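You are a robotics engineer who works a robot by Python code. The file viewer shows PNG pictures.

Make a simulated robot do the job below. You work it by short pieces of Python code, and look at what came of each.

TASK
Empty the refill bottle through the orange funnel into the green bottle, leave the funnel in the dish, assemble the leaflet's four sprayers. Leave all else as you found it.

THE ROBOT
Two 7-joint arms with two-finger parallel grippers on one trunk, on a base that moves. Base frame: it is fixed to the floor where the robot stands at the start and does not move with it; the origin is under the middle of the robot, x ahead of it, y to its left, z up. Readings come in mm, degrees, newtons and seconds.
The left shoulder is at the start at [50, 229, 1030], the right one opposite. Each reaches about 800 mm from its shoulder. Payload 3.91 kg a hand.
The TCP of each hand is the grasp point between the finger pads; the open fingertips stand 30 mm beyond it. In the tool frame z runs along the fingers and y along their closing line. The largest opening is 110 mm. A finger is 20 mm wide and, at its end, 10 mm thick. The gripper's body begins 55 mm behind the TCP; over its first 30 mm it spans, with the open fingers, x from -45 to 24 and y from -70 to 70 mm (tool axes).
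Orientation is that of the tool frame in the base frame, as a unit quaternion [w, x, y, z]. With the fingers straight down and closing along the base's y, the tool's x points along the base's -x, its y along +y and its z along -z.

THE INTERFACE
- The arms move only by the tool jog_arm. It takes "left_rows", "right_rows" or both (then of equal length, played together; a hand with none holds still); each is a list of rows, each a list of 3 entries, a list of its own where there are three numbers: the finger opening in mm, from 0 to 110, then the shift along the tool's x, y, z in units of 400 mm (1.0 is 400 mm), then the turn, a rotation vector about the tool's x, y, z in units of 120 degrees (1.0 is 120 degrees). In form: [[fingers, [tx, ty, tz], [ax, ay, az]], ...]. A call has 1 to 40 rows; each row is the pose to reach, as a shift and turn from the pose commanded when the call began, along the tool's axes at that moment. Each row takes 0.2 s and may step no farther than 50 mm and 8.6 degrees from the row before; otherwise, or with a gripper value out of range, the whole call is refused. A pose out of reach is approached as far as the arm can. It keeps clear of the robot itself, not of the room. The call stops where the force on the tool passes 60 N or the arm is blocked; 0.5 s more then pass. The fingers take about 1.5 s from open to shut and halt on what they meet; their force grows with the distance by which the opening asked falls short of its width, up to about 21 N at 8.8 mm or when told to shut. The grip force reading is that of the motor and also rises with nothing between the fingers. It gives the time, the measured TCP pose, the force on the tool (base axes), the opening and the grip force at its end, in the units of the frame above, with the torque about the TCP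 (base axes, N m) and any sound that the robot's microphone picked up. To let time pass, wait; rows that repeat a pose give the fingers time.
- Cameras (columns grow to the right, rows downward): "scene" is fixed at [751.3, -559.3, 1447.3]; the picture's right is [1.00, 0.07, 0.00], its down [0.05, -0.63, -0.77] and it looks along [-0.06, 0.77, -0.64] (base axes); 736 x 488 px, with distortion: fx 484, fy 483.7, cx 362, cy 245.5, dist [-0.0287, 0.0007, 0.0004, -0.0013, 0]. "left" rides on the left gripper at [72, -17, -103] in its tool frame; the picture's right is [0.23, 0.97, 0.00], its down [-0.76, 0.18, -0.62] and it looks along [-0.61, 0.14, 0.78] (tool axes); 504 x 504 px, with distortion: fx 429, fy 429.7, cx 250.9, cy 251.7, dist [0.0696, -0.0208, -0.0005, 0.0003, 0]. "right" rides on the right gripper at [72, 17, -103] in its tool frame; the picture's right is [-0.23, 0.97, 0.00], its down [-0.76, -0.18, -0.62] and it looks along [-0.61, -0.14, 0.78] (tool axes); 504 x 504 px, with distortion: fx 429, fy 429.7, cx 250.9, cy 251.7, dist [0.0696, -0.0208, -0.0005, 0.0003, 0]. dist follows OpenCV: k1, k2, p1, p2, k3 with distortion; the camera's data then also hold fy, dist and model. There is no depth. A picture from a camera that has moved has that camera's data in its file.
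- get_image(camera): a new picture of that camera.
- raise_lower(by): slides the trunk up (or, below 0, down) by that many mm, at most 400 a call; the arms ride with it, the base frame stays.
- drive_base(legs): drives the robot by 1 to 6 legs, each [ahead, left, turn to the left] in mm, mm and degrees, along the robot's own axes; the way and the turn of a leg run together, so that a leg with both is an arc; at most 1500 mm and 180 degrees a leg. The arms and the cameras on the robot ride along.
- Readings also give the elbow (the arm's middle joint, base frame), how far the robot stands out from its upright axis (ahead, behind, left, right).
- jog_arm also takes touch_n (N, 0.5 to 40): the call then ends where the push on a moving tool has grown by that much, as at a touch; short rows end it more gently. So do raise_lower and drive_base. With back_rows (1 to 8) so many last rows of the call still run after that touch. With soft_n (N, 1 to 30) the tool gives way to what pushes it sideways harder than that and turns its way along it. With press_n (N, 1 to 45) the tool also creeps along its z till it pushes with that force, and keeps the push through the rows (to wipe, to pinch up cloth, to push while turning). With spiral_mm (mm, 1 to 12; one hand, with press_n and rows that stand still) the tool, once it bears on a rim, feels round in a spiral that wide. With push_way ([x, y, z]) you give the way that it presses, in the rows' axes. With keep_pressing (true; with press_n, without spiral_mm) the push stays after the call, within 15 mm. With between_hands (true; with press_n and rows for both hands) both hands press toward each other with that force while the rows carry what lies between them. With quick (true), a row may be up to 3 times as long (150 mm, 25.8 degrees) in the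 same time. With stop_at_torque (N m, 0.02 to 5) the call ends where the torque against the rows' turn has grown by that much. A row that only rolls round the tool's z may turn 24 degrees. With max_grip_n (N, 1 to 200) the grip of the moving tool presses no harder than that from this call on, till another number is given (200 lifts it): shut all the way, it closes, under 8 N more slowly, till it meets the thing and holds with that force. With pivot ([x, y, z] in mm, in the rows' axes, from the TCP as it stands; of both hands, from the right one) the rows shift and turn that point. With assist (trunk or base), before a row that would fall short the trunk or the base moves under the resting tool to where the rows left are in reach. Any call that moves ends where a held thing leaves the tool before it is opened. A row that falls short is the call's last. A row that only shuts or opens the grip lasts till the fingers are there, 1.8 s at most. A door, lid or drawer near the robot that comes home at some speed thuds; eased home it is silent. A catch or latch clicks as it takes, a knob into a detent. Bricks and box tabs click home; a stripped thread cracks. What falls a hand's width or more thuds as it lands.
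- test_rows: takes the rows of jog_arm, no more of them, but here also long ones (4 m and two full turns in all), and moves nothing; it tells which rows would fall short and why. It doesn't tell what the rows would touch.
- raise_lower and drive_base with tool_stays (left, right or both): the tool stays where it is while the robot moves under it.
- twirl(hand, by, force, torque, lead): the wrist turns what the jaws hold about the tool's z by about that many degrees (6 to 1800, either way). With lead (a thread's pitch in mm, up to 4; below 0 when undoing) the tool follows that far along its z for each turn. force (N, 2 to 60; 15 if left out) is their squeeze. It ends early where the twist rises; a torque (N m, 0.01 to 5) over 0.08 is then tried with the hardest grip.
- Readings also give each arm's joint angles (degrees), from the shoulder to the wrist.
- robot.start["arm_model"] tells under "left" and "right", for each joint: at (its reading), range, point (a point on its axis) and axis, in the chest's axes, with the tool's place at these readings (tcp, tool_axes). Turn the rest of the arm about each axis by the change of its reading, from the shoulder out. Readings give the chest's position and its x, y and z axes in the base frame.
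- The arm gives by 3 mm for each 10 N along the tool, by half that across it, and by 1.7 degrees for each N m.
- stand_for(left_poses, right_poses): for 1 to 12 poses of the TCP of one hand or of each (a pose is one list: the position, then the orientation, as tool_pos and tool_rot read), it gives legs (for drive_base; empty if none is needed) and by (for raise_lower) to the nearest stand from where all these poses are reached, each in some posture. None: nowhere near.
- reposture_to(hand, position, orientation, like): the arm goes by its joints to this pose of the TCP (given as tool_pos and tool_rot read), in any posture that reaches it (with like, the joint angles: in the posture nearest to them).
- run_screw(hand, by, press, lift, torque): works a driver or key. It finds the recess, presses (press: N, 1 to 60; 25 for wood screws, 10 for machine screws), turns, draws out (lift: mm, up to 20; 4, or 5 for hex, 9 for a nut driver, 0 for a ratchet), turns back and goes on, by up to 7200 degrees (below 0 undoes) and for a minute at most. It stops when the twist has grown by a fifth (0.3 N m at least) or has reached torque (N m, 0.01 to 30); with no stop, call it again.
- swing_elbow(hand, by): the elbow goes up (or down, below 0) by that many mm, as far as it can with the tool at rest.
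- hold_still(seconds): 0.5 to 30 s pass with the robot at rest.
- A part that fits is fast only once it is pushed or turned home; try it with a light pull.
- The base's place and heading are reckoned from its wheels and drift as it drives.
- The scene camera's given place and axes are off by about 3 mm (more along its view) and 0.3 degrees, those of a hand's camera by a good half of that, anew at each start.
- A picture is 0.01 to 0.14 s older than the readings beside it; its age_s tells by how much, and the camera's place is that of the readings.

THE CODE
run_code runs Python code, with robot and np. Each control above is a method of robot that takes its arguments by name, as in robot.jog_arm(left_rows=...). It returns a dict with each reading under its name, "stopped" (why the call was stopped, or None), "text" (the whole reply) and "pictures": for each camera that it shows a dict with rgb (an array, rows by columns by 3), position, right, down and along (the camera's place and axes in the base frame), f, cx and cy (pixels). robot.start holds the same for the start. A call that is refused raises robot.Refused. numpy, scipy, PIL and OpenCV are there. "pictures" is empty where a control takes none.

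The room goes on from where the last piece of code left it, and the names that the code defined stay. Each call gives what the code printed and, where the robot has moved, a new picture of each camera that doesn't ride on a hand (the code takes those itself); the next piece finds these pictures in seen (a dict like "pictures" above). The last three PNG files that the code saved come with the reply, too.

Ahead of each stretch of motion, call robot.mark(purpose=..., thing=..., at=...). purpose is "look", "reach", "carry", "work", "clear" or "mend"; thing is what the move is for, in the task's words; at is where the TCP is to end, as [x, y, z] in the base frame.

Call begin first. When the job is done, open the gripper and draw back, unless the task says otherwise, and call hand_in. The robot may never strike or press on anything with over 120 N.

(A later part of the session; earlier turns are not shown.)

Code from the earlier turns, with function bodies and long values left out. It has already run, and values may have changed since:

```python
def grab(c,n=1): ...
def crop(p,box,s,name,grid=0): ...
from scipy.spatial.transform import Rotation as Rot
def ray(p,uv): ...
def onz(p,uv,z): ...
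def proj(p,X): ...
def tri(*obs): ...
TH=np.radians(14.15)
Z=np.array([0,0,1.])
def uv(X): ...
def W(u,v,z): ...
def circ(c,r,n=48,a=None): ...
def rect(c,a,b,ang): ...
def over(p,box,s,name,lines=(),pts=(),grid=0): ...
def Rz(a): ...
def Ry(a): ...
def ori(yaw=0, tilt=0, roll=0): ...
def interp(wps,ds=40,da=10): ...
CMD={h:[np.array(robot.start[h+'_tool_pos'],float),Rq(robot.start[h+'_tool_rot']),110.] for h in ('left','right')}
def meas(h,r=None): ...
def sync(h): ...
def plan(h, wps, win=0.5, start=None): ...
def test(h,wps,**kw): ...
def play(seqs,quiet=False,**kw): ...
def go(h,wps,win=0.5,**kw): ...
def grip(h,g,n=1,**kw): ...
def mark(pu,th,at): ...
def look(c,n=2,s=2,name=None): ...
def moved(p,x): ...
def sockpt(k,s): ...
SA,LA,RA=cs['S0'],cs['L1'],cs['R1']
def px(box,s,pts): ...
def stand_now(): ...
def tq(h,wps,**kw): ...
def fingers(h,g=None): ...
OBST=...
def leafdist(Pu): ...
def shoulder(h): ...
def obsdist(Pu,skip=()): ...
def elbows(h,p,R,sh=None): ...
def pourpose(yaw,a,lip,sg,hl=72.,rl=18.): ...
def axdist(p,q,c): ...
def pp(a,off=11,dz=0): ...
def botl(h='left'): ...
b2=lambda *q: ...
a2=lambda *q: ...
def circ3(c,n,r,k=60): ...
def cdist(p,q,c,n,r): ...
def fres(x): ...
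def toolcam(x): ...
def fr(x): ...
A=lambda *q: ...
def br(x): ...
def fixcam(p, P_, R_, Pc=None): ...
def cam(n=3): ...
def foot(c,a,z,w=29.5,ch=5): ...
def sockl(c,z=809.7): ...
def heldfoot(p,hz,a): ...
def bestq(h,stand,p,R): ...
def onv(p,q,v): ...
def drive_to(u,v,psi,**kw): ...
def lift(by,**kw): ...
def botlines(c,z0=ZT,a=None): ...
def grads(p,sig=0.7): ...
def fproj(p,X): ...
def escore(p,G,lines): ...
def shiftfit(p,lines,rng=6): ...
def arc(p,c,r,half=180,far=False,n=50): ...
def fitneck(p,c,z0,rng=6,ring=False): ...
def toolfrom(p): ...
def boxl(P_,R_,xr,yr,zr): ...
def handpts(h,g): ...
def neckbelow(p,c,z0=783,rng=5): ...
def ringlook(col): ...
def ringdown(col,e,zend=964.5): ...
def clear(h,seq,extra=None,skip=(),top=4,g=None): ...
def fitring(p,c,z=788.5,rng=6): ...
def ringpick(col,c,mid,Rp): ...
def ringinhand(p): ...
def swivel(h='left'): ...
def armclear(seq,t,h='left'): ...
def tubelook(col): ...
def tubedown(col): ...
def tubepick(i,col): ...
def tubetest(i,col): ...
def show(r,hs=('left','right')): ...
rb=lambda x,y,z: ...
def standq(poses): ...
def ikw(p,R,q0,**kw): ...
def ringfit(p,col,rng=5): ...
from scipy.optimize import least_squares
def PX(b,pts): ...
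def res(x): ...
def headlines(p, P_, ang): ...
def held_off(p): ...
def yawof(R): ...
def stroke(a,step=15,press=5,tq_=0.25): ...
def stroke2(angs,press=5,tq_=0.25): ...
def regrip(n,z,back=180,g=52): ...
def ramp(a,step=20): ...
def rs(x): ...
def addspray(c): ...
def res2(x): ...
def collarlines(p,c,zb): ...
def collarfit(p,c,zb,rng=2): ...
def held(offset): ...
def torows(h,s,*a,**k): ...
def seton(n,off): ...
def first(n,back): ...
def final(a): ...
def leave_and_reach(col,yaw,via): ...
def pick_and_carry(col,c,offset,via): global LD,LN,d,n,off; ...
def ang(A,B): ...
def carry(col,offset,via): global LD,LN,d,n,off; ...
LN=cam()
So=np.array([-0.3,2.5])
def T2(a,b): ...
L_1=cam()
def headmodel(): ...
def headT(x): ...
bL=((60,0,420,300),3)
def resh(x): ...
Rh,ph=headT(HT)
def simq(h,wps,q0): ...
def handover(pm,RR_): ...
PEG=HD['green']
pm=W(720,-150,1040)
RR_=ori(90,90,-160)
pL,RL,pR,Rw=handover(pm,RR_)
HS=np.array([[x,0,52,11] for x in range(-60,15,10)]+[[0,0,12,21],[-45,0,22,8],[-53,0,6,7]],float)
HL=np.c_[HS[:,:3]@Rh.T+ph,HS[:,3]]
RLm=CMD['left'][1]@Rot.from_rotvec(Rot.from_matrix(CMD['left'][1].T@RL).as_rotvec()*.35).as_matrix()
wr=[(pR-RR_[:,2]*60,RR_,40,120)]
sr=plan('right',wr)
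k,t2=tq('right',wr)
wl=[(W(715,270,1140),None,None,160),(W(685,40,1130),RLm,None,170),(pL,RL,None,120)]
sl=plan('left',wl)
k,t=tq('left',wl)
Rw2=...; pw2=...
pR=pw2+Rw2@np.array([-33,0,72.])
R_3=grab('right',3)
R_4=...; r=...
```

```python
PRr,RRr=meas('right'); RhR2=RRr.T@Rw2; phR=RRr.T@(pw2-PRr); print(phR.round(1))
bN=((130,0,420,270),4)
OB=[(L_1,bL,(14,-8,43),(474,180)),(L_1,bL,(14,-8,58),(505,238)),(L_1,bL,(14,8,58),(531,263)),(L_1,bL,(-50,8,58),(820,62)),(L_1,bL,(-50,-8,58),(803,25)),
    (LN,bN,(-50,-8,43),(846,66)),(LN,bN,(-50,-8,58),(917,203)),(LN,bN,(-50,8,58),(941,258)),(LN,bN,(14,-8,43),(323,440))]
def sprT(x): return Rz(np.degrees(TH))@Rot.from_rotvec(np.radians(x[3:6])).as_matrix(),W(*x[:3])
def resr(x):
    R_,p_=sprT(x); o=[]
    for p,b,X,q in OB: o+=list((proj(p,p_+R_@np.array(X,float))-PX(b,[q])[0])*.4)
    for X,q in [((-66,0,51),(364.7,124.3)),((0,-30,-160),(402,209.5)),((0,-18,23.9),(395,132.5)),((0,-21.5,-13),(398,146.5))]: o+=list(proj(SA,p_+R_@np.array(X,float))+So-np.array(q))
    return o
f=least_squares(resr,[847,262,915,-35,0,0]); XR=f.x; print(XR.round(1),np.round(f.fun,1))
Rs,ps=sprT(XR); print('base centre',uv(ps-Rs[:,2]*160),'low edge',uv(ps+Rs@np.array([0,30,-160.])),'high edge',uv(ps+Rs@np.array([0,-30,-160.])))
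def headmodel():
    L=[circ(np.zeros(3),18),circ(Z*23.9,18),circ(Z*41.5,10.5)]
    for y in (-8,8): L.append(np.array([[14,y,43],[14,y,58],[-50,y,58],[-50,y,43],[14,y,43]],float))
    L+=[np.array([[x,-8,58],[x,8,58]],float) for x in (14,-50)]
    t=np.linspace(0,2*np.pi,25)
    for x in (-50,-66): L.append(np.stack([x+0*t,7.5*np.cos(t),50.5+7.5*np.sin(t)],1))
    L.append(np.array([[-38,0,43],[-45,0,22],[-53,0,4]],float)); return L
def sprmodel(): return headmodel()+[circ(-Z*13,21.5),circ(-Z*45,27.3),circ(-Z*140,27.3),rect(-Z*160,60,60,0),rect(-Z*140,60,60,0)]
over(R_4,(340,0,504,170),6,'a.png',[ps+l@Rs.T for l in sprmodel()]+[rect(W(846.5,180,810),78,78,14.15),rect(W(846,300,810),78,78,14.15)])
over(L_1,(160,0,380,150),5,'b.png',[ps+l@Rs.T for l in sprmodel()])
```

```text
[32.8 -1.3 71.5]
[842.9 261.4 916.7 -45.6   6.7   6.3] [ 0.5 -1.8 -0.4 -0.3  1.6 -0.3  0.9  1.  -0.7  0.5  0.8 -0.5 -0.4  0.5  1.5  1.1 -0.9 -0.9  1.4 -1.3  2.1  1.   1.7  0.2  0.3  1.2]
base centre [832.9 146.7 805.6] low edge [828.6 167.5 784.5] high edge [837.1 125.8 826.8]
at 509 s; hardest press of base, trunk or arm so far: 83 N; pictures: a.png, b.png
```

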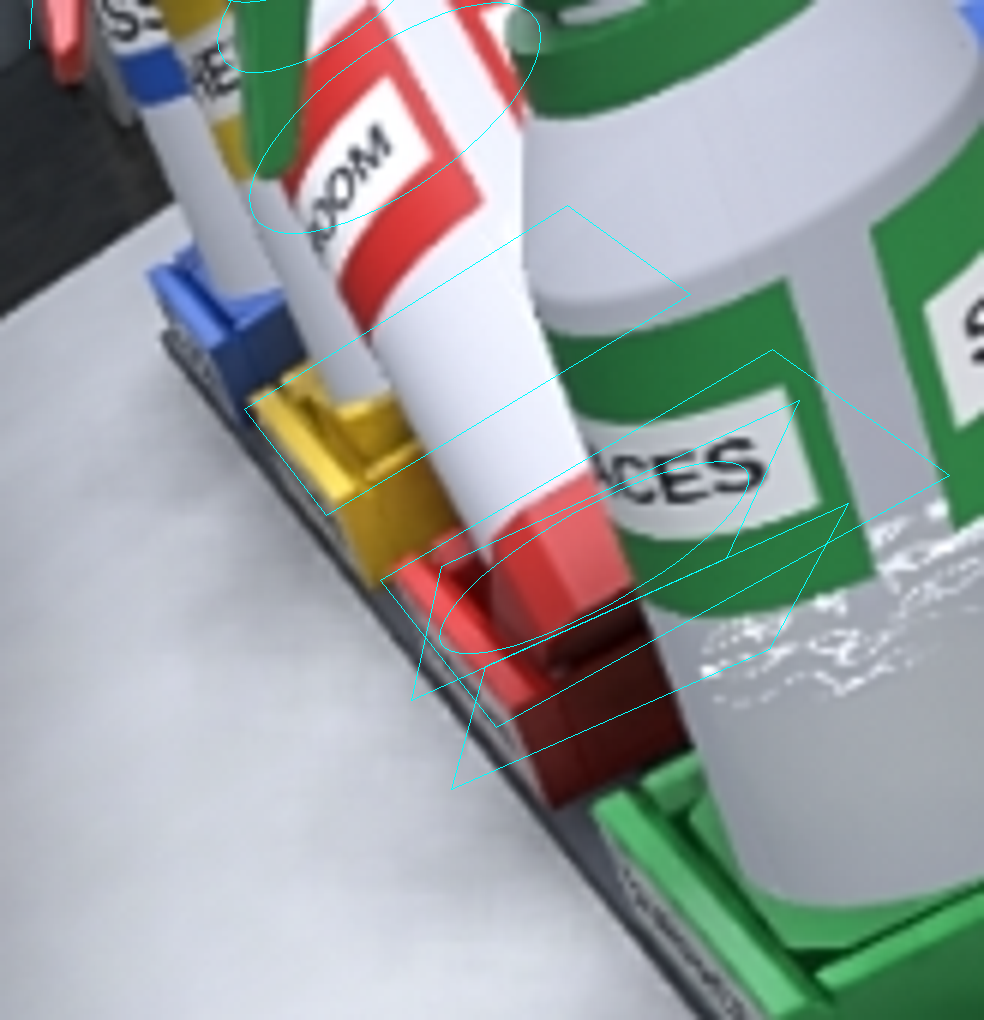

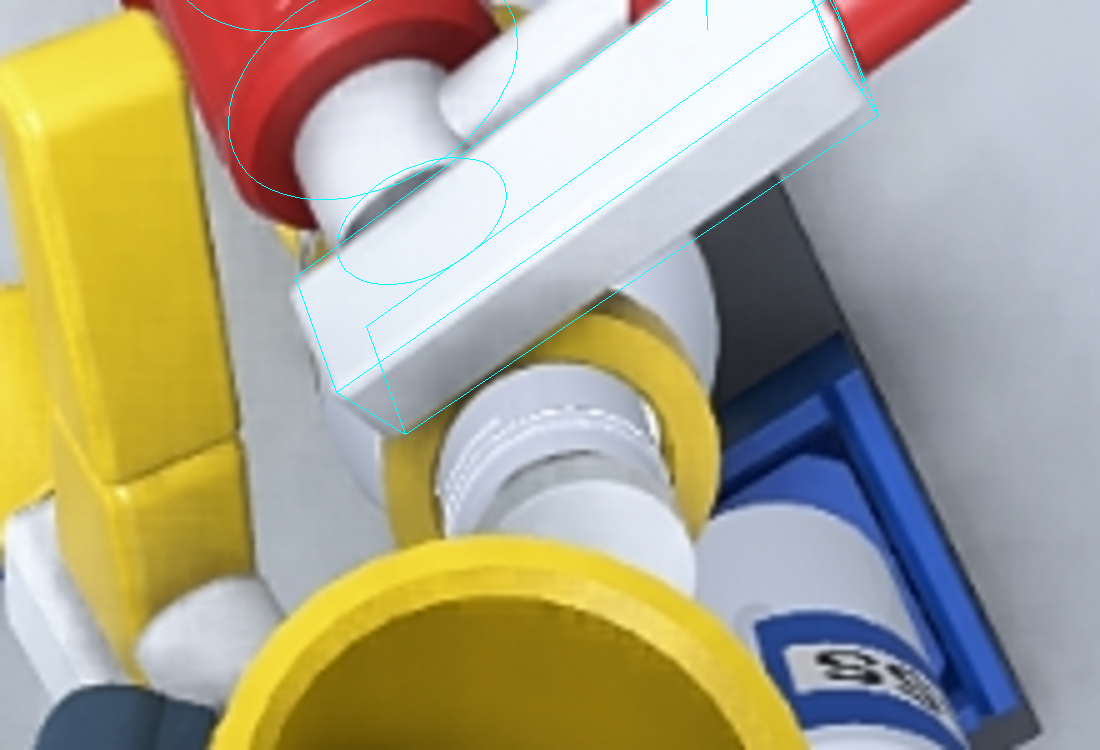

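```python
def resr(x):
    R_,p_=sprT(x); o=[]
    for p,b,X,q in OB: o+=list((proj(p,p_+R_@np.array(X,float))-PX(b,[q])[0])*.3)
    for X,q in [((-66,0,51),(364.7,124.3)),((0,-18,23.9),(395,132.5))]: o+=list((proj(SA,p_+R_@np.array(X,float))+So-np.array(q))*.7)
    lo=uv(p_+R_@np.array([0,28,-160.])); o+=[(lo[0]-846.5)*.5,(lo[2]-786)*.3,(lo[1]-194)*.3]
    return o
f=least_squares(resr,[847,262,915,-35,0,0]); XR=f.x; print(XR.round(1),np.round(f.fun,1))
Rs,ps=sprT(XR); print('base centre',uv(ps-Rs[:,2]*160),'low edge',uv(ps+Rs@np.array([0,28,-160.])))
over(R_4,(340,0,504,170),5,'a.png',[ps+l@Rs.T for l in sprmodel()])
RgH=np.array([[-1,0,0],[0,1,0],[0,0,-1.]])   # left tool in the sprayer frame: camera on the nozzle side
RG_=Rs@RgH; pG=ps+Rs@np.array([-39,0,70.]); print('grasp',uv(pG))
pLc,RLc,_=CMD['left']
RLm=RLc@Rot.from_rotvec(Rot.from_matrix(RLc.T@RG_).as_rotvec()*.5).as_matrix()
wl=[(pLc-RLc[:,2]*55,None,None,110),(W(705,60,1125),RLm,32,200),(W(770,330,1110),RG_,32,200),(pG+Rs[:,2]*60,RG_,32,110)]
Rf=ori(290-360); Rhf=Rf@RhR2; print('head tilt if tool vertical',np.degrees(np.arccos(Rhf[2,2])))
pf=PEG+Z*786.5-Rf@phR
wr=[(None,None,None,50),(CMD['right'][0]-RR_[:,2]*25,None,None,30),(W(725,-190,960),ori(90,25,-180),None,110),(pf+Z*45,Rf,None,100)]
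sl=plan('left',wl,start=[pLc,RLc,48]); sr=plan('right',wr); print(len(sl),len(sr),uv(pf))
HR=np.c_[HS[:,:3]@RhR2.T+phR,HS[:,3]]
for k_ in ('redH','red','redN'): OBST.pop(k_,None)
clear('left',sl,top=6); clear('right',sr,HR); print(tq('left',wl)[1][:300],tq('right',wr)[1][:300])
```

```text
[847.  265.8 917.4 -39.1   0.7   3.2] [-0.  -0.5 -0.6  0.   0.8  1.2  0.7  1.  -0.1 -0.7  0.5 -0.5  0.2 -1.1  1.1  1.2 -1.2  0.8  0.9 -0.2  1.4 -0.4  0.  -3.1 -2.2]
base centre [848.1 164.9 793.1] low edge [846.5 186.6 775.5]
grasp [807.6 308.  972.9]
head tilt if tool vertical 0.3190300143383286
24 20 [ 742.7 -133.3  858. ]
clear [('lean', (-3, 23, [5.0, 22.0, 25.0])), ('yellowN', (39, 23, [-5.0, 22.0, 25.0])), ('blueN', (51, 23, [-2.0, 25.0, -10.0])), ('yellow', (63, 23, [-5.0, 22.0, 25.0])), ('blue', (73, 23, [-5.0, 22.0, 25.0])), ('greenH', (96, 10, [5.0, 22.0, 25.0]))]
clear [('hdblue', (16, 16, [-20.0, -1.0, 65.0])), ('table', (43, 19, [33.0, -1.0, 59.0])), ('greenH', (84, 19, [84.0, 20.0, -119.0])), ('dish', (105, 17, [-27.0, -1.0, 19.0]))]
every row is in reach right hand would fall short: row 17, 18, 19, 20 (row 17: the arm would meet the other arm; short by 11.0 mm and 4.0 degrees; the last pose is in reach with the trunk moved by -150.0 mm; with assist the robot looks for a place from which the rows are in reach)
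at 512 s; hardest press of base, trunk or arm so far: 83 N; pictures: scene, a.png
```

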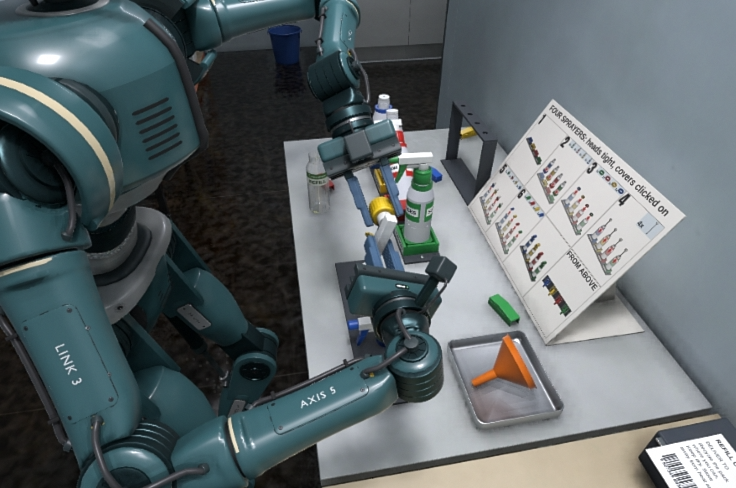

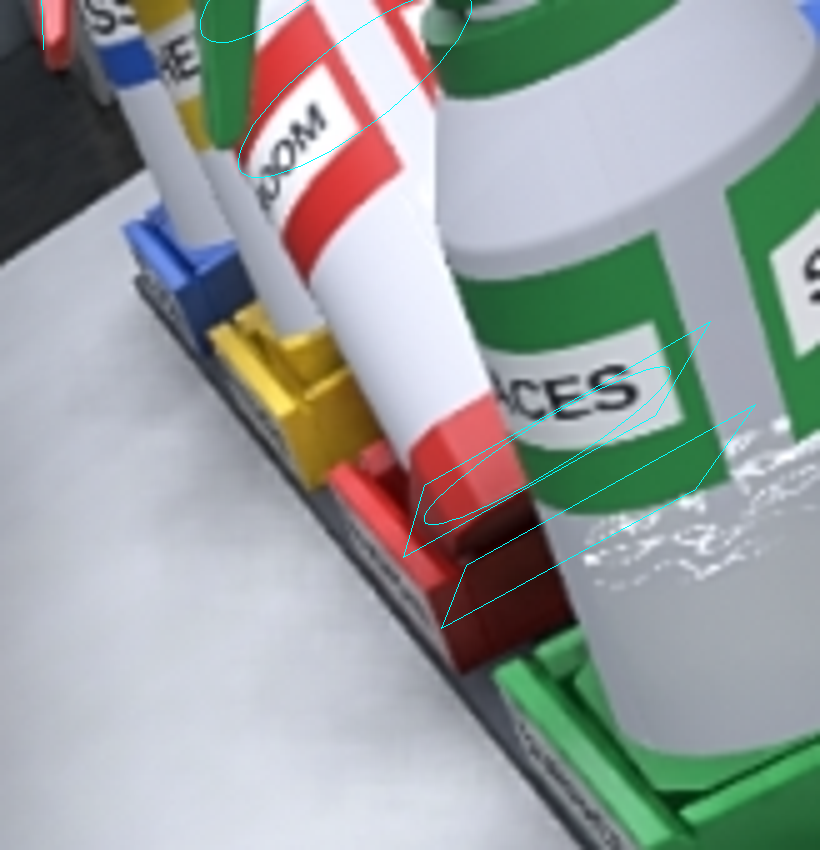

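```python
wr=[(None,None,None,50),(CMD['right'][0]-RR_[:,2]*25,None,None,30),(W(735,-175,1000),ori(90,25,-180),None,110),(pf+Z*85,Rf,None,110),(pf+Z*40,Rf,None,90)]
sr=plan('right',wr); m=clear('right',sr,HR)
N=max(len(sl),len(sr)); pad=lambda s:s+[s[-1]]*(N-len(s))
t=robot.test_rows(left_rows=torows('left',pad(sl)),right_rows=torows('right',pad(sr)))['text']; print(t[:400])
if 'short' not in t and m>20:
    mark('mend','red sprayer',pG+Rs[:,2]*60)
    grip('left',48,quiet=True)
    r=play({'left':sl,'right':sr})
    L_3=cam(); R_5=grab('right',3)
    PRr,RRr=meas('right'); pw=PRr+RRr@phR; Rw=RRr@RhR2
    over(L_3,(0,0,504,330),3,'a.png',[ps+l@Rs.T for l in headmodel()],grid=20)
    over(R_5,(60,0,440,380),3,'b.png',[pw+l@Rw.T for l in headmodel()[:3]]+[circ(PEG+Z*800,12),circ(PEG+Z*786.5,12)])
```

```text
clear [('hdblue', (25, 19, [-20.0, -1.0, 65.0])), ('table', (38, 21, [33.0, -1.0, 59.0])), ('greenH', (83, 20, [84.0, 20.0, -119.0])), ('dish', (105, 21, [-27.0, -1.0, 19.0]))]
every row is in reach
left uvz [ 807.5  346.2 1018.1] cmd-err [ 0.4  0.3 -1.3] 0.3 deg gap 32.8 gf 0.1 F [ 0.2  0.4 -0.9] T [0.0, 0.0, 0.04] q [ 87.  85. -96.  78. 131. -82.   0.] elb [ 511.  458. 1209.]
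right uvz [ 743.1 -132.2  896.1] cmd-err [ 0.4  1.1 -1.9] 0.1 deg gap 14.8 gf 21.5 F [-0.4 -0.4  0.8] T [0.02, 0.02, -0.02] q [  62.   15.  -77.   92. -117.   95.  -47.] elb [ 591. -393. 1072.]
t 521.6 stopped: None | left joints allow a turn about the tool's z of: [170.0, -170.0] / right joints allow a turn about the tool's z of: [230.0, -130.0] / hardest press of base, trunk or arm so far: 83 N / stops so far: 1
   chest z 1212.3 right q [ 62.  15. -77.  92.]
at 523 s; hardest press of base, trunk or arm so far: 83 N; pictures: scene, a.png, b.png
```

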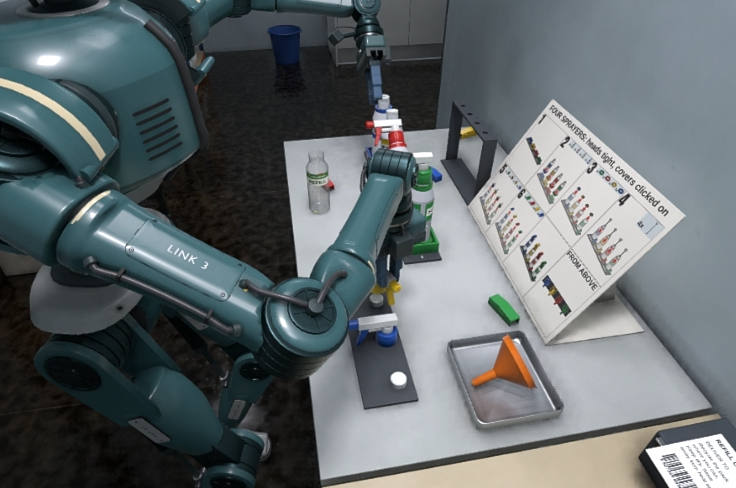

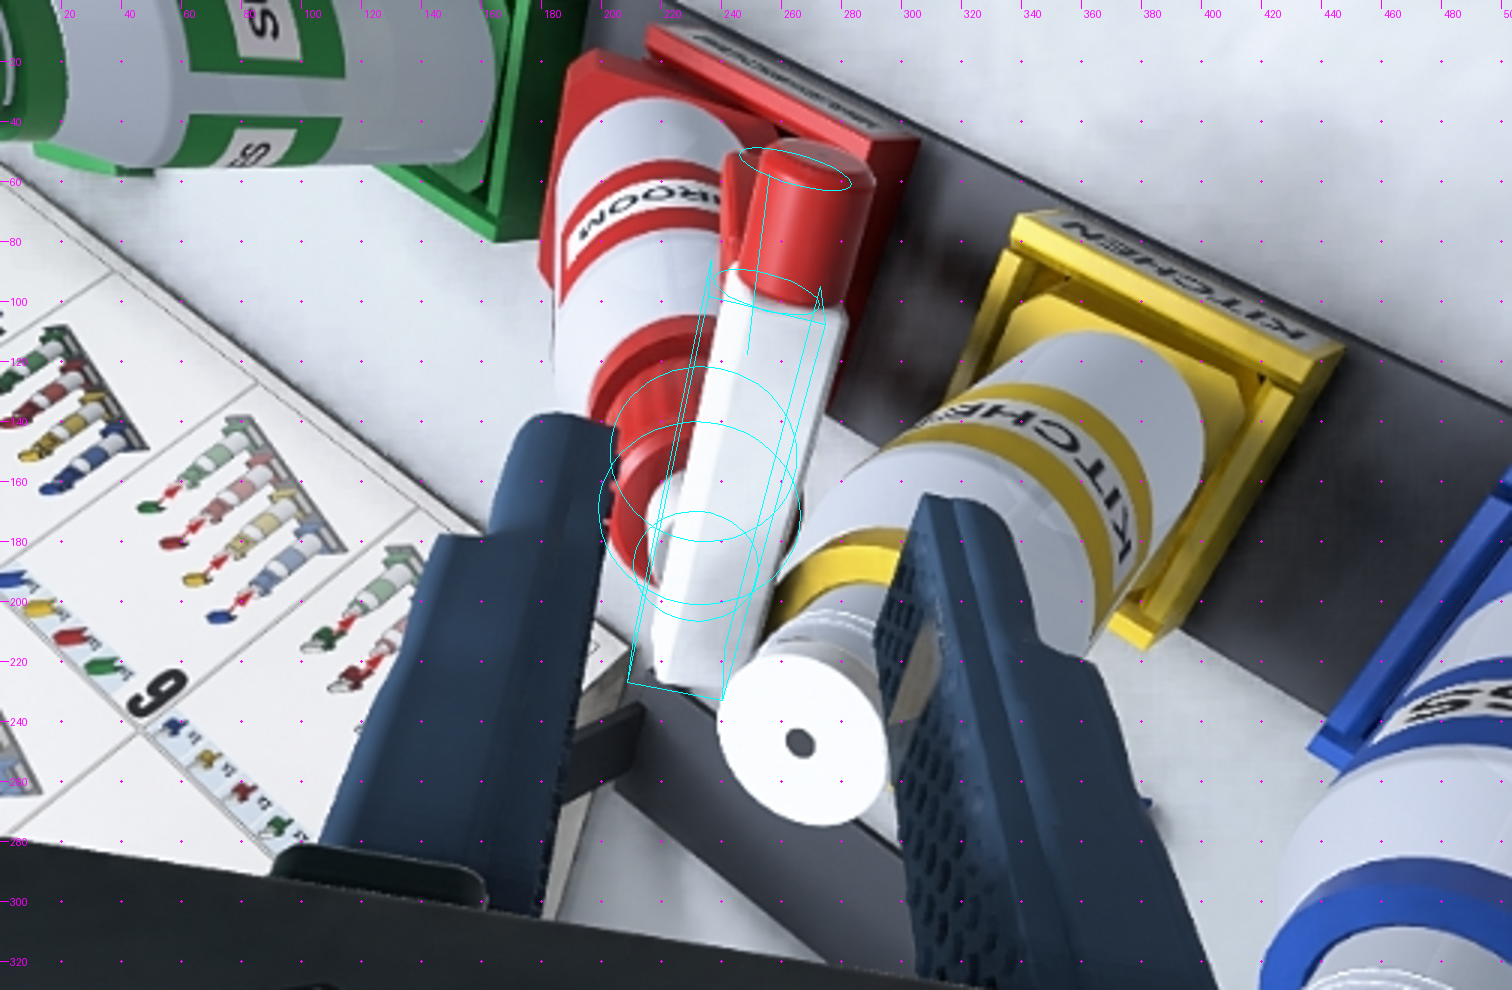

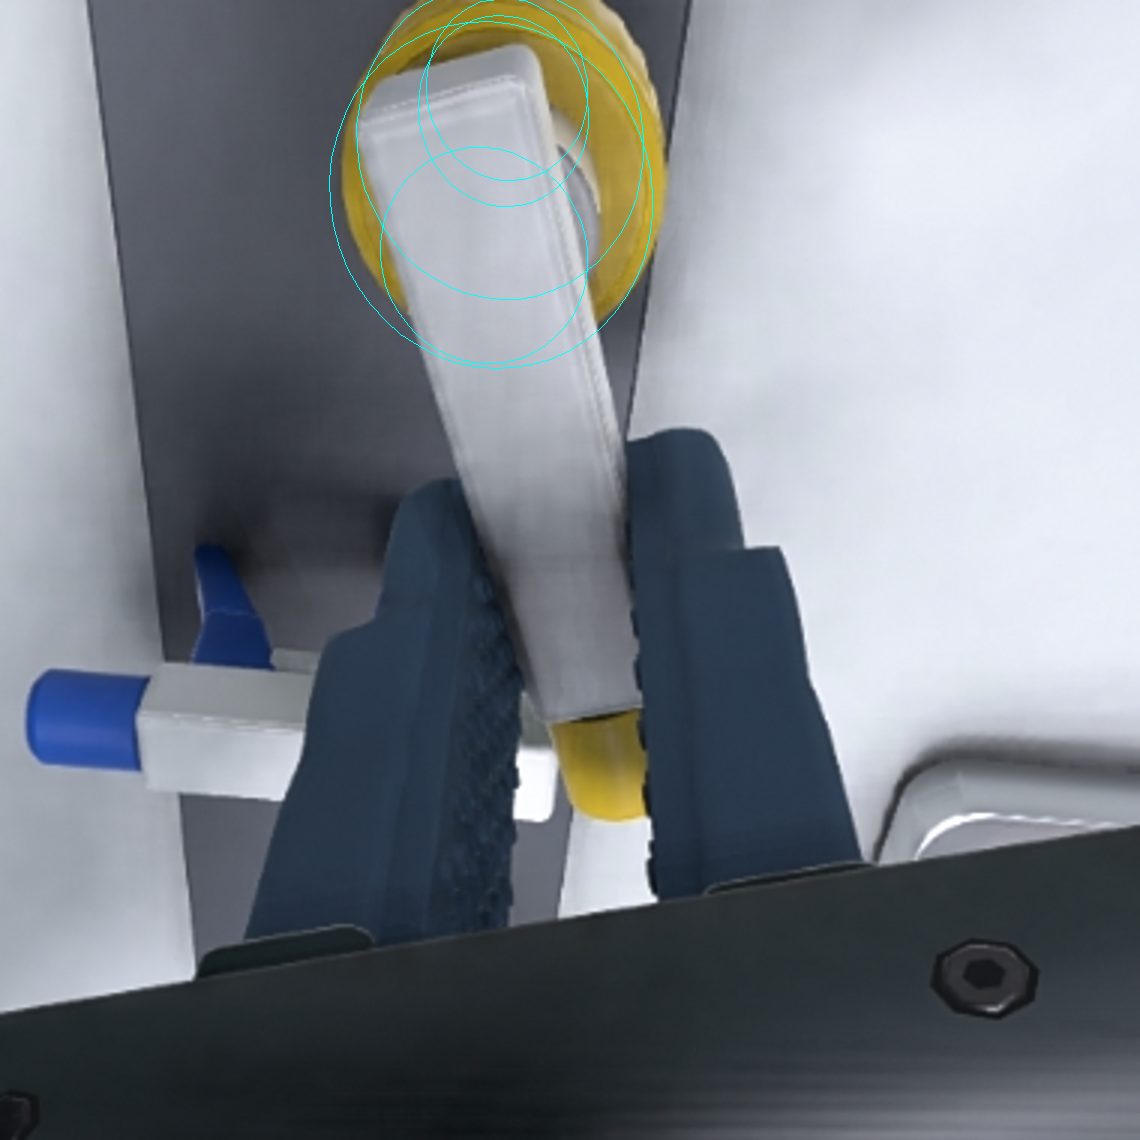

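```python
phR2=np.array([34,0,72.]); pf=PEG+Z*786.5-Rf@phR2
mark('mend','yellow spray head',pf)
go('right',[(pf+Z*22,Rf,None,50)],win=0.2,quiet=True)
r=go('right',[(pf-Z*7,Rf,None,20)],win=0.1,touch_n=4)
print(uv(pf))
R_6=grab('right',3); S=grab('scene',4)
PRr,RRr=meas('right'); pw=PRr+RRr@phR2; Rw=RRr@RhR2
over(R_6,(60,0,440,380),2,'b.png',[pw+l@Rw.T for l in headmodel()[:3]]); crop(S,(335,250,425,360),8,'a.png')
```

```text
right uvz [ 743. -134.  859.] cmd-err [1.1 0.9 7.5] 0.1 deg gap 14.8 gf 20.7 F [-0.1  0.1  0.6] T [0.06, 0.03, -0.01] q [  59.   15.  -80.   88. -120.   90.  -49.] elb [ 581. -390. 1057.]
t 525.7 stopped: stopped in row 8 (right hand): the force on the tool changed by as much as was asked; the commanded pose now lies on the row's line, as far along as the tool got | right joints allow a turn about the tool's z of: [250.0, -130.0] / hardest press of base, trunk or arm so far: 83 N / stops so far: 1 / stopped in row 8 (right hand): the force on the tool changed by as much as was asked; the commanded pose now lies on the row's line, as far along as the tool got
   chest z 1212.3 right q [ 59.  15. -80.  88.]
[ 741.9 -134.8  858.5]
at 527 s; hardest press of base, trunk or arm so far: 83 N; pictures: scene, b.png, a.png
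```

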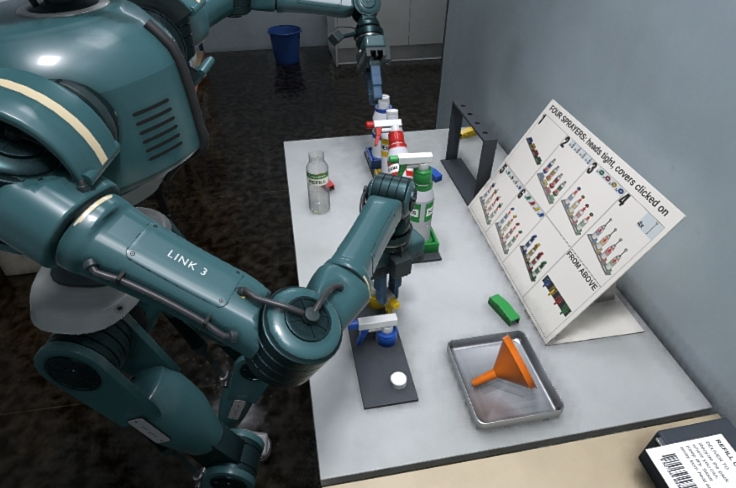

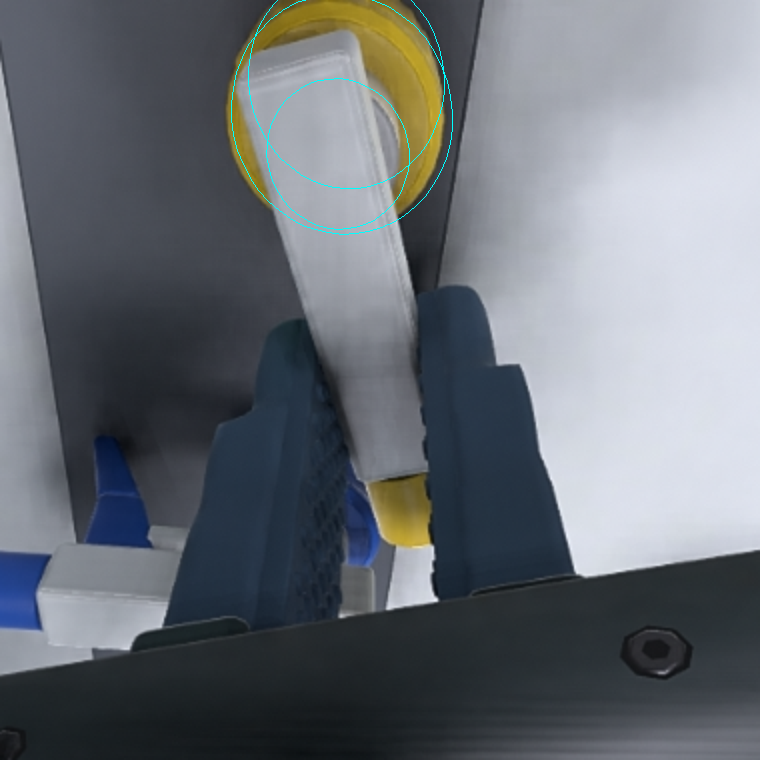

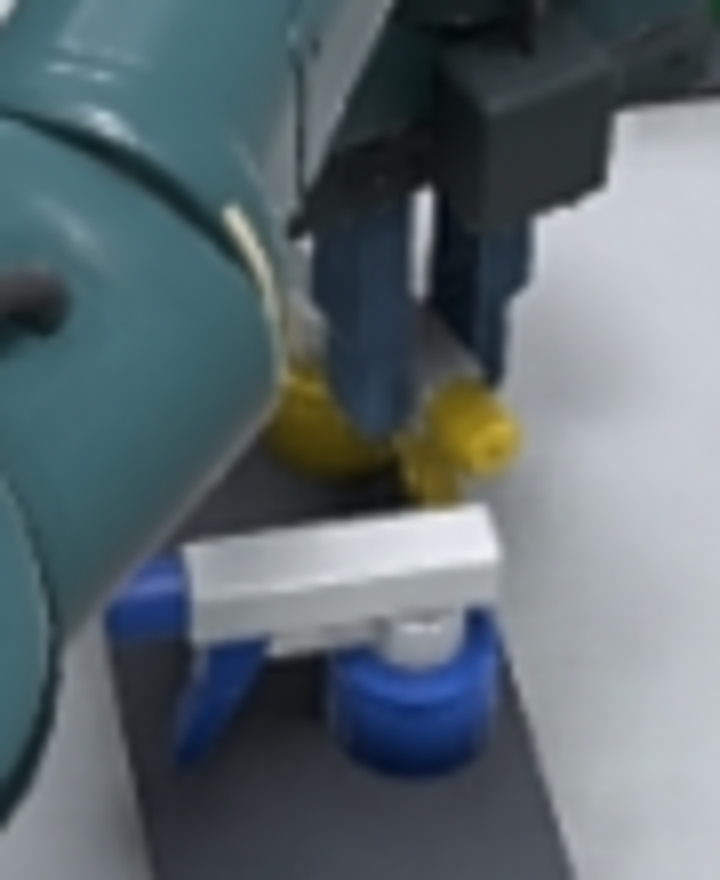

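```python
pk=W(540,-470,965)
mark('clear','yellow spray head',pk)
wr=[(CMD['right'][0]+Z*55,None,None,110),(W(680,-290,960),None,None,220),(pk,None,None,220)]
k,t=tq('right',wr); print(t[:300])
if 'short' not in t:
    grip('right',36,quiet=True); go('right',wr)
    OBST['hdyellow']=('b',715,765,-170,-85,849)
crop(L_3,(170,0,330,280),5,'b.png',grid=10)
```

```text
every row is in reach
right uvz [ 539.2 -470.6  965.3] cmd-err [-0.8 -0.6  0.3] 0.1 deg gap 35.9 gf 0.2 F [-0.4 -0.1  0.8] T [-0.02, -0.02, -0.03] q [ 52.  97. -67. 132. -97.  76. -82.] elb [ 272. -590. 1231.]
t 531.5 stopped: None | right joints allow a turn about the tool's z of: [250.0, -90.0] / hardest press of base, trunk or arm so far: 83 N / stops so far: 1
   chest z 1212.3 right q [ 52.  97. -67. 132.]
at 532 s; hardest press of base, trunk or arm so far: 83 N; pictures: scene, b.png
```

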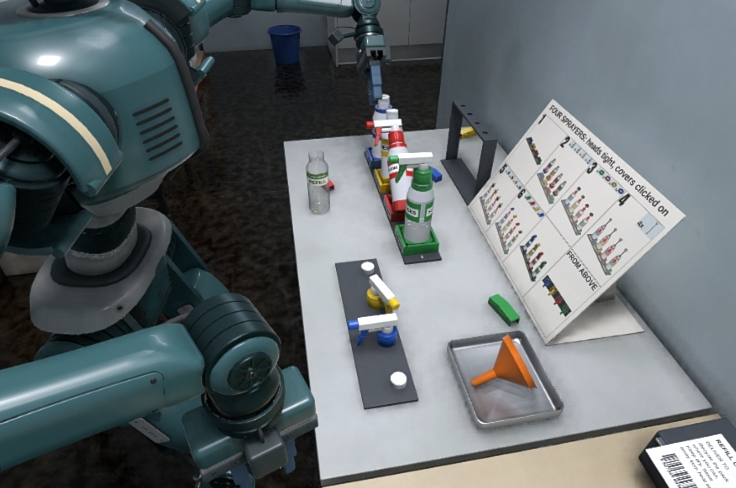

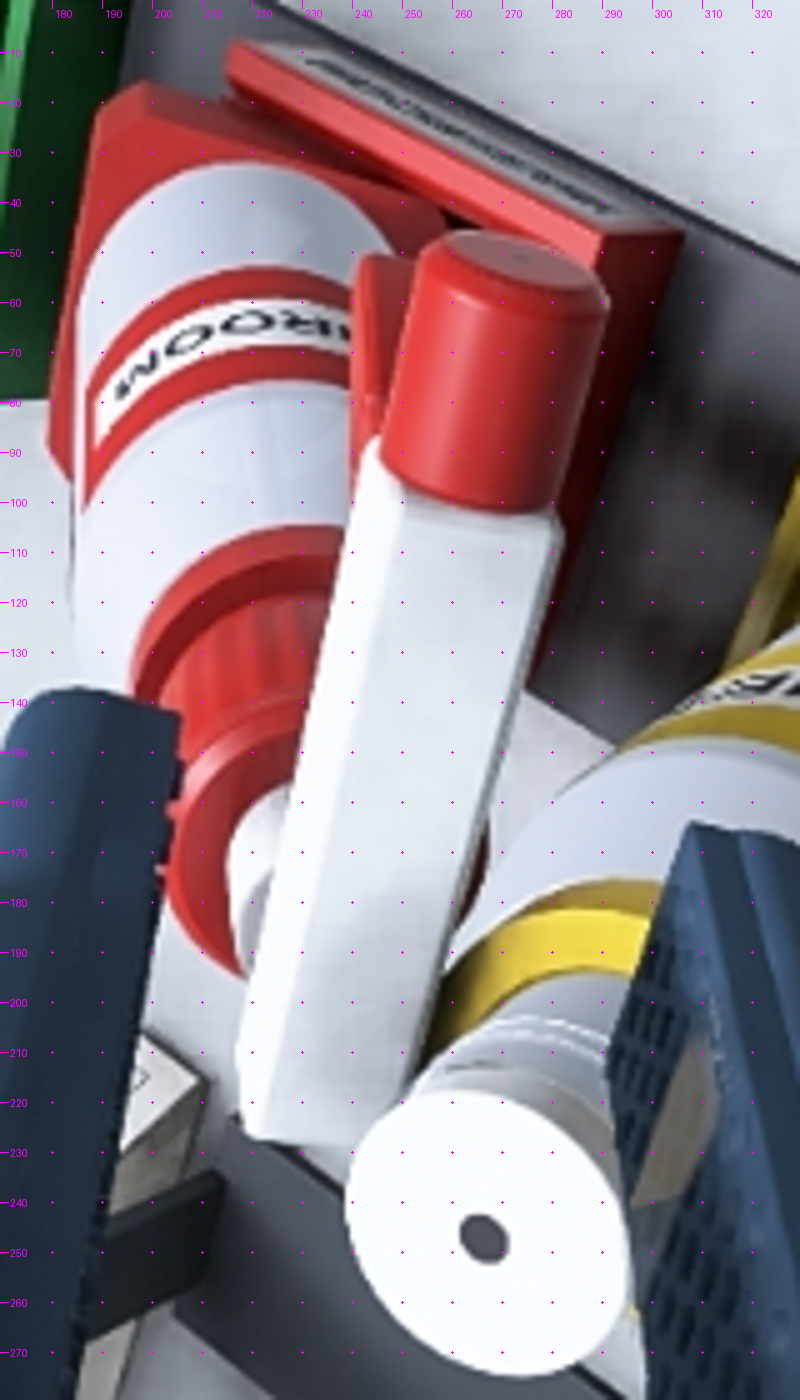

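```python
b3=((170,0,330,280),5)
OB3=[(L_3,b3,(-50,-8,58),(403,497)),(L_3,b3,(-50,8,58),(562,522)),(L_3,b3,(-50,-8,43),(366,445)),(L_3,b3,(14,-8,58),(250,1137)),(L_3,b3,(14,-8,43),(237,1050)),(L_3,b3,(-66,0,50.5),(520,260))]
bodyc=PX(b3,[(100,240),(150,190),(245,162),(330,185),(385,240)]); ringc=PX(b3,[(140,640),(190,570),(260,532),(330,523)])
def oncirc(p,q,R_,p_,z,r_):
    o_,d_=ray(p,q); c_=p_+R_[:,2]*z; X=o_+d_*((c_-o_)@R_[:,2])/(d_@R_[:,2]); return np.linalg.norm(X-c_)-r_
def resr(x):
    R_,p_=sprT(x); o=[]
    for p,b,X,q in OB+OB3: o+=list((proj(p,p_+R_@np.array(X,float))-PX(b,[q])[0])*.35)
    for X,q in [((-66,0,51),(364.7,124.3))]: o+=list((proj(SA,p_+R_@np.array(X,float))+So-np.array(q))*.5)
    o+=[oncirc(L_3,q,R_,p_,x[6],27.3) for q in bodyc]+[oncirc(L_3,q,R_,p_,-13,21.5)*.5 for q in ringc]
    for X,q in [((-x[7],-x[8],x[6]),(138,82)),((-x[8],-x[7],x[6]),(96,112)),((x[8],-x[7],x[6]),(47,447))]: o+=list((proj(L_3,p_+R_@np.array(X,float))-PX(b3,[q])[0])*.6)
    return o
f=least_squares(resr,list(XR)+[-140,30,22]); XR2=f.x; print(XR2.round(1),np.round(f.fun,1))
Rs,ps=sprT(XR2); print('base top centre',uv(ps+Rs[:,2]*XR2[6]),'a',uv(Rs[:,2]*100),'x',uv(Rs[:,0]*100))
over(L_3,(170,0,330,280),4,'b.png',[ps+l@Rs.T for l in headmodel()+[circ(Z*XR2[6],27.3),rect(Z*XR2[6],2*XR2[7],2*XR2[7],0)]])
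over(R_4,(340,0,504,170),5,'a.png',[ps+l@Rs.T for l in [circ(Z*XR2[6],27.3),rect(Z*XR2[6],2*XR2[7],2*XR2[7],0),rect(Z*(XR2[6]-20),2*XR2[7],2*XR2[7],0)]])
print('yellow flange',tri((L_3,PX(b3,[(485,1238)])[0]),(SA,np.array([392,110.5])-So)), uv(onz(L_3,PX(b3,[(485,1238)])[0],968)))
```

```text
[ 847.6  262.8  915.9  -44.7   -0.     3.  -159.8   31.8   26.2] [ 0.3 -0.8  0.1  0.1  1.2  0.7  0.4  0.8 -0.  -0.4  0.2 -0.7  0.  -1.1  0.4  0.3 -0.9  0.4 -0.9 -0.   1.   1.   0.5 -0.8 -0.7 -0.4 -0.2 -0.2  0.3
  1.7  0.6  0.9  1.4 -0.  -1.1 -0.6 -0.1 -0.2 -0.1  0.1  0.4 -1.2  0.7 -0.9  0.7 -0.1 -0.1]
base top centre [850.8 150.4 802.4] a [-2.  70.3 71. ] x [99.9  4.7 -1.9]
yellow flange (array([741.9, 528.5, 970.4]), [1.4, 1.4]) [848.8 330.2 968. ]
at 532 s; hardest press of base, trunk or arm so far: 83 N; pictures: b.png, a.png
```

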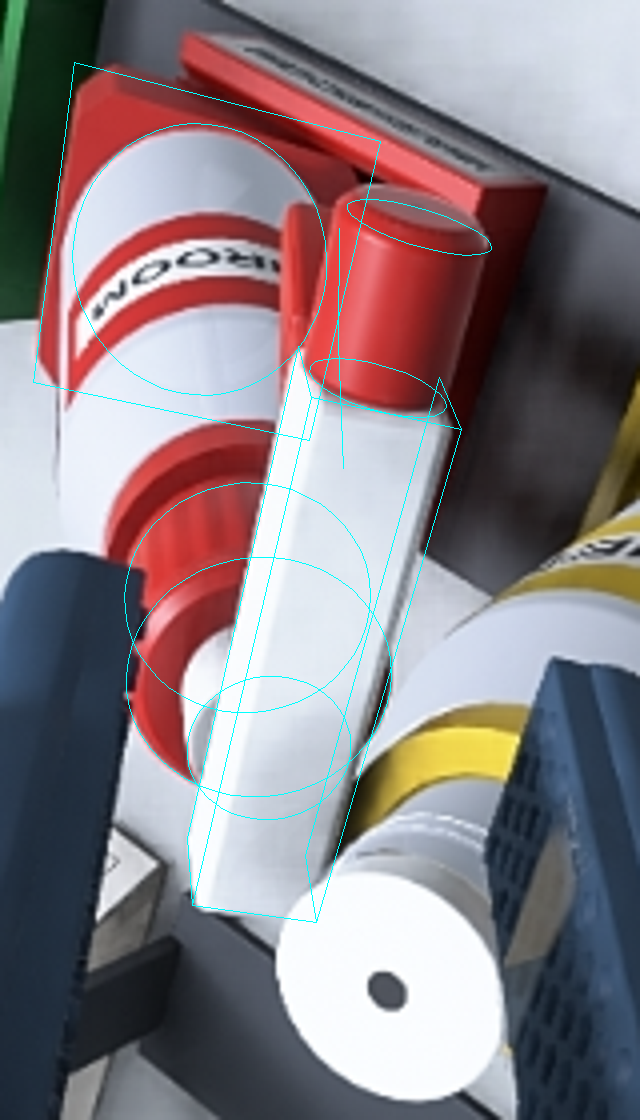

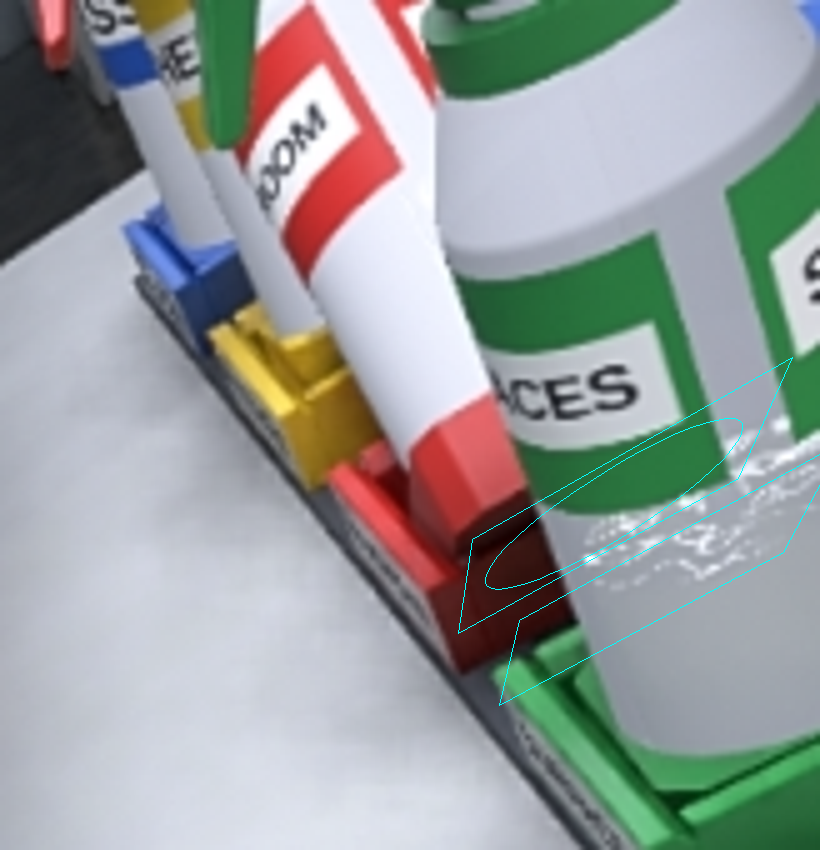

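```python
b4=((340,0,504,170),5)
def resr2(x):
    R_,p_=sprT(x); o=resr(x)
    for X,q in [((-x[8],-x[7],x[6]),(440,422)),((-x[7],-x[8],x[6]),(412,445)),((-x[8],-x[7],x[9]),(478,515)),((-x[7],-x[8],x[9]),(450,550))]: o+=list((proj(R_4,p_+R_@np.array(X,float))-PX(b4,[q])[0])*.5)
    return o
f=least_squares(resr2,list(XR2)+[-160]); XR3=f.x; print(XR3.round(1),np.round(f.fun[-14:],1))
Rs,ps=sprT(XR3); zb=XR3[9]; hb=XR3[7]
print('bottom centre',uv(ps+Rs[:,2]*zb),'low',uv(ps+Rs@np.array([0,hb,zb])),'high',uv(ps+Rs@np.array([0,-hb,zb])))
RgH=Ry(-15)@np.array([[-1,0,0],[0,1,0],[0,0,-1.]]); print(RgH[:,2])
pgH=np.array([-38,0,50.5])-18*RgH[:,2]
RG_=Rs@RgH; pG=ps+Rs@pgH; print(uv(pG))
OBST.pop('lean',None); OBST['yellowN']=('c',848.7,327,22,945); OBST['yellowF']=('c',848.8,329,15,971); OBST['yellow']=('c',848,318,29,915); OBST['blueN']=('c',844,419,22,942); OBST['blueF']=('c',844,419,14,968); OBST['blue']=('c',844,419,28,920)
wl=[(pG-RG_[:,2]*35,RG_,32,60,25),(pG,RG_,32,40)]
sl=plan('left',wl,win=0.3); clear('left',sl,top=6); print(tq('left',wl))
```

```text
[ 846.3  262.1  915.6  -45.4    1.6    3.  -136.3   30.8   24.7 -157.4] [-1.3  1.7 -1.7  2.3 -0.4  1.2 -0.9  1.3 -1.   1.8 -0.1  0.5 -0.3 -0.3]
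bottom centre [845.6 149.9 805.2] low [843.8 171.5 783.3] high [847.3 128.4 827.1]
[ 0.3  0.  -1. ]
[804.1 308.9 965.1]
clear [('yellowN', (12, 6, [-5.0, 22.0, 25.0])), ('yellow', (14, 8, [-5.0, 22.0, 25.0])), ('yellowF', (20, 8, [-5.0, 22.0, 10.0])), ('blueF', (28, 7, [-19.0, 55.0, -60.0])), ('blueN', (32, 8, [-19.0, 55.0, -60.0])), ('blue', (48, 8, [-19.0, 55.0, -60.0]))]
(10, 'every row is in reach')
at 535 s; hardest press of base, trunk or arm so far: 83 N; pictures: scene
```

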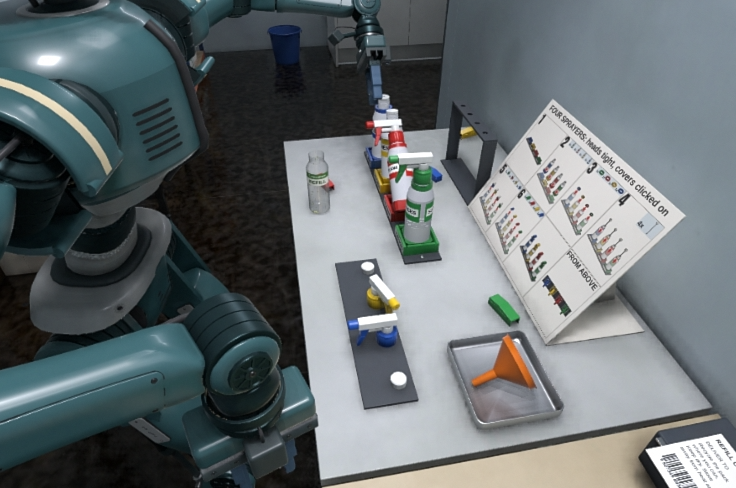

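```python
mark('mend','red sprayer',pG)
go('left',[(pG-RG_[:,2]*35,RG_,32,60,25)],win=0.3,quiet=True)
r=go('left',[(pG,RG_,32,24)],win=0.1,touch_n=3)
L_4=cam(); over(L_4,(60,0,440,330),3,'b.png',[ps+l@Rs.T for l in headmodel()])
```

```text
left uvz [803.7 309.1 963.8] cmd-err [-0.3  0.2 -1.3] 0.5 deg gap 32.8 gf 0.0 F [-0.  -0.6  0.4] T [0.04, 0.04, 0.0] q [  80.   90. -101.   92.  140.  -53.   -6.] elb [ 476.  472. 1207.]
t 538.3 stopped: None | left joints allow a turn about the tool's z of: [160.0, -170.0] / hardest press of base, trunk or arm so far: 83 N / stops so far: 1
   chest z 1212.3 right q [ 52.  97. -67. 132.]
at 539 s; hardest press of base, trunk or arm so far: 83 N; pictures: scene, b.png
```

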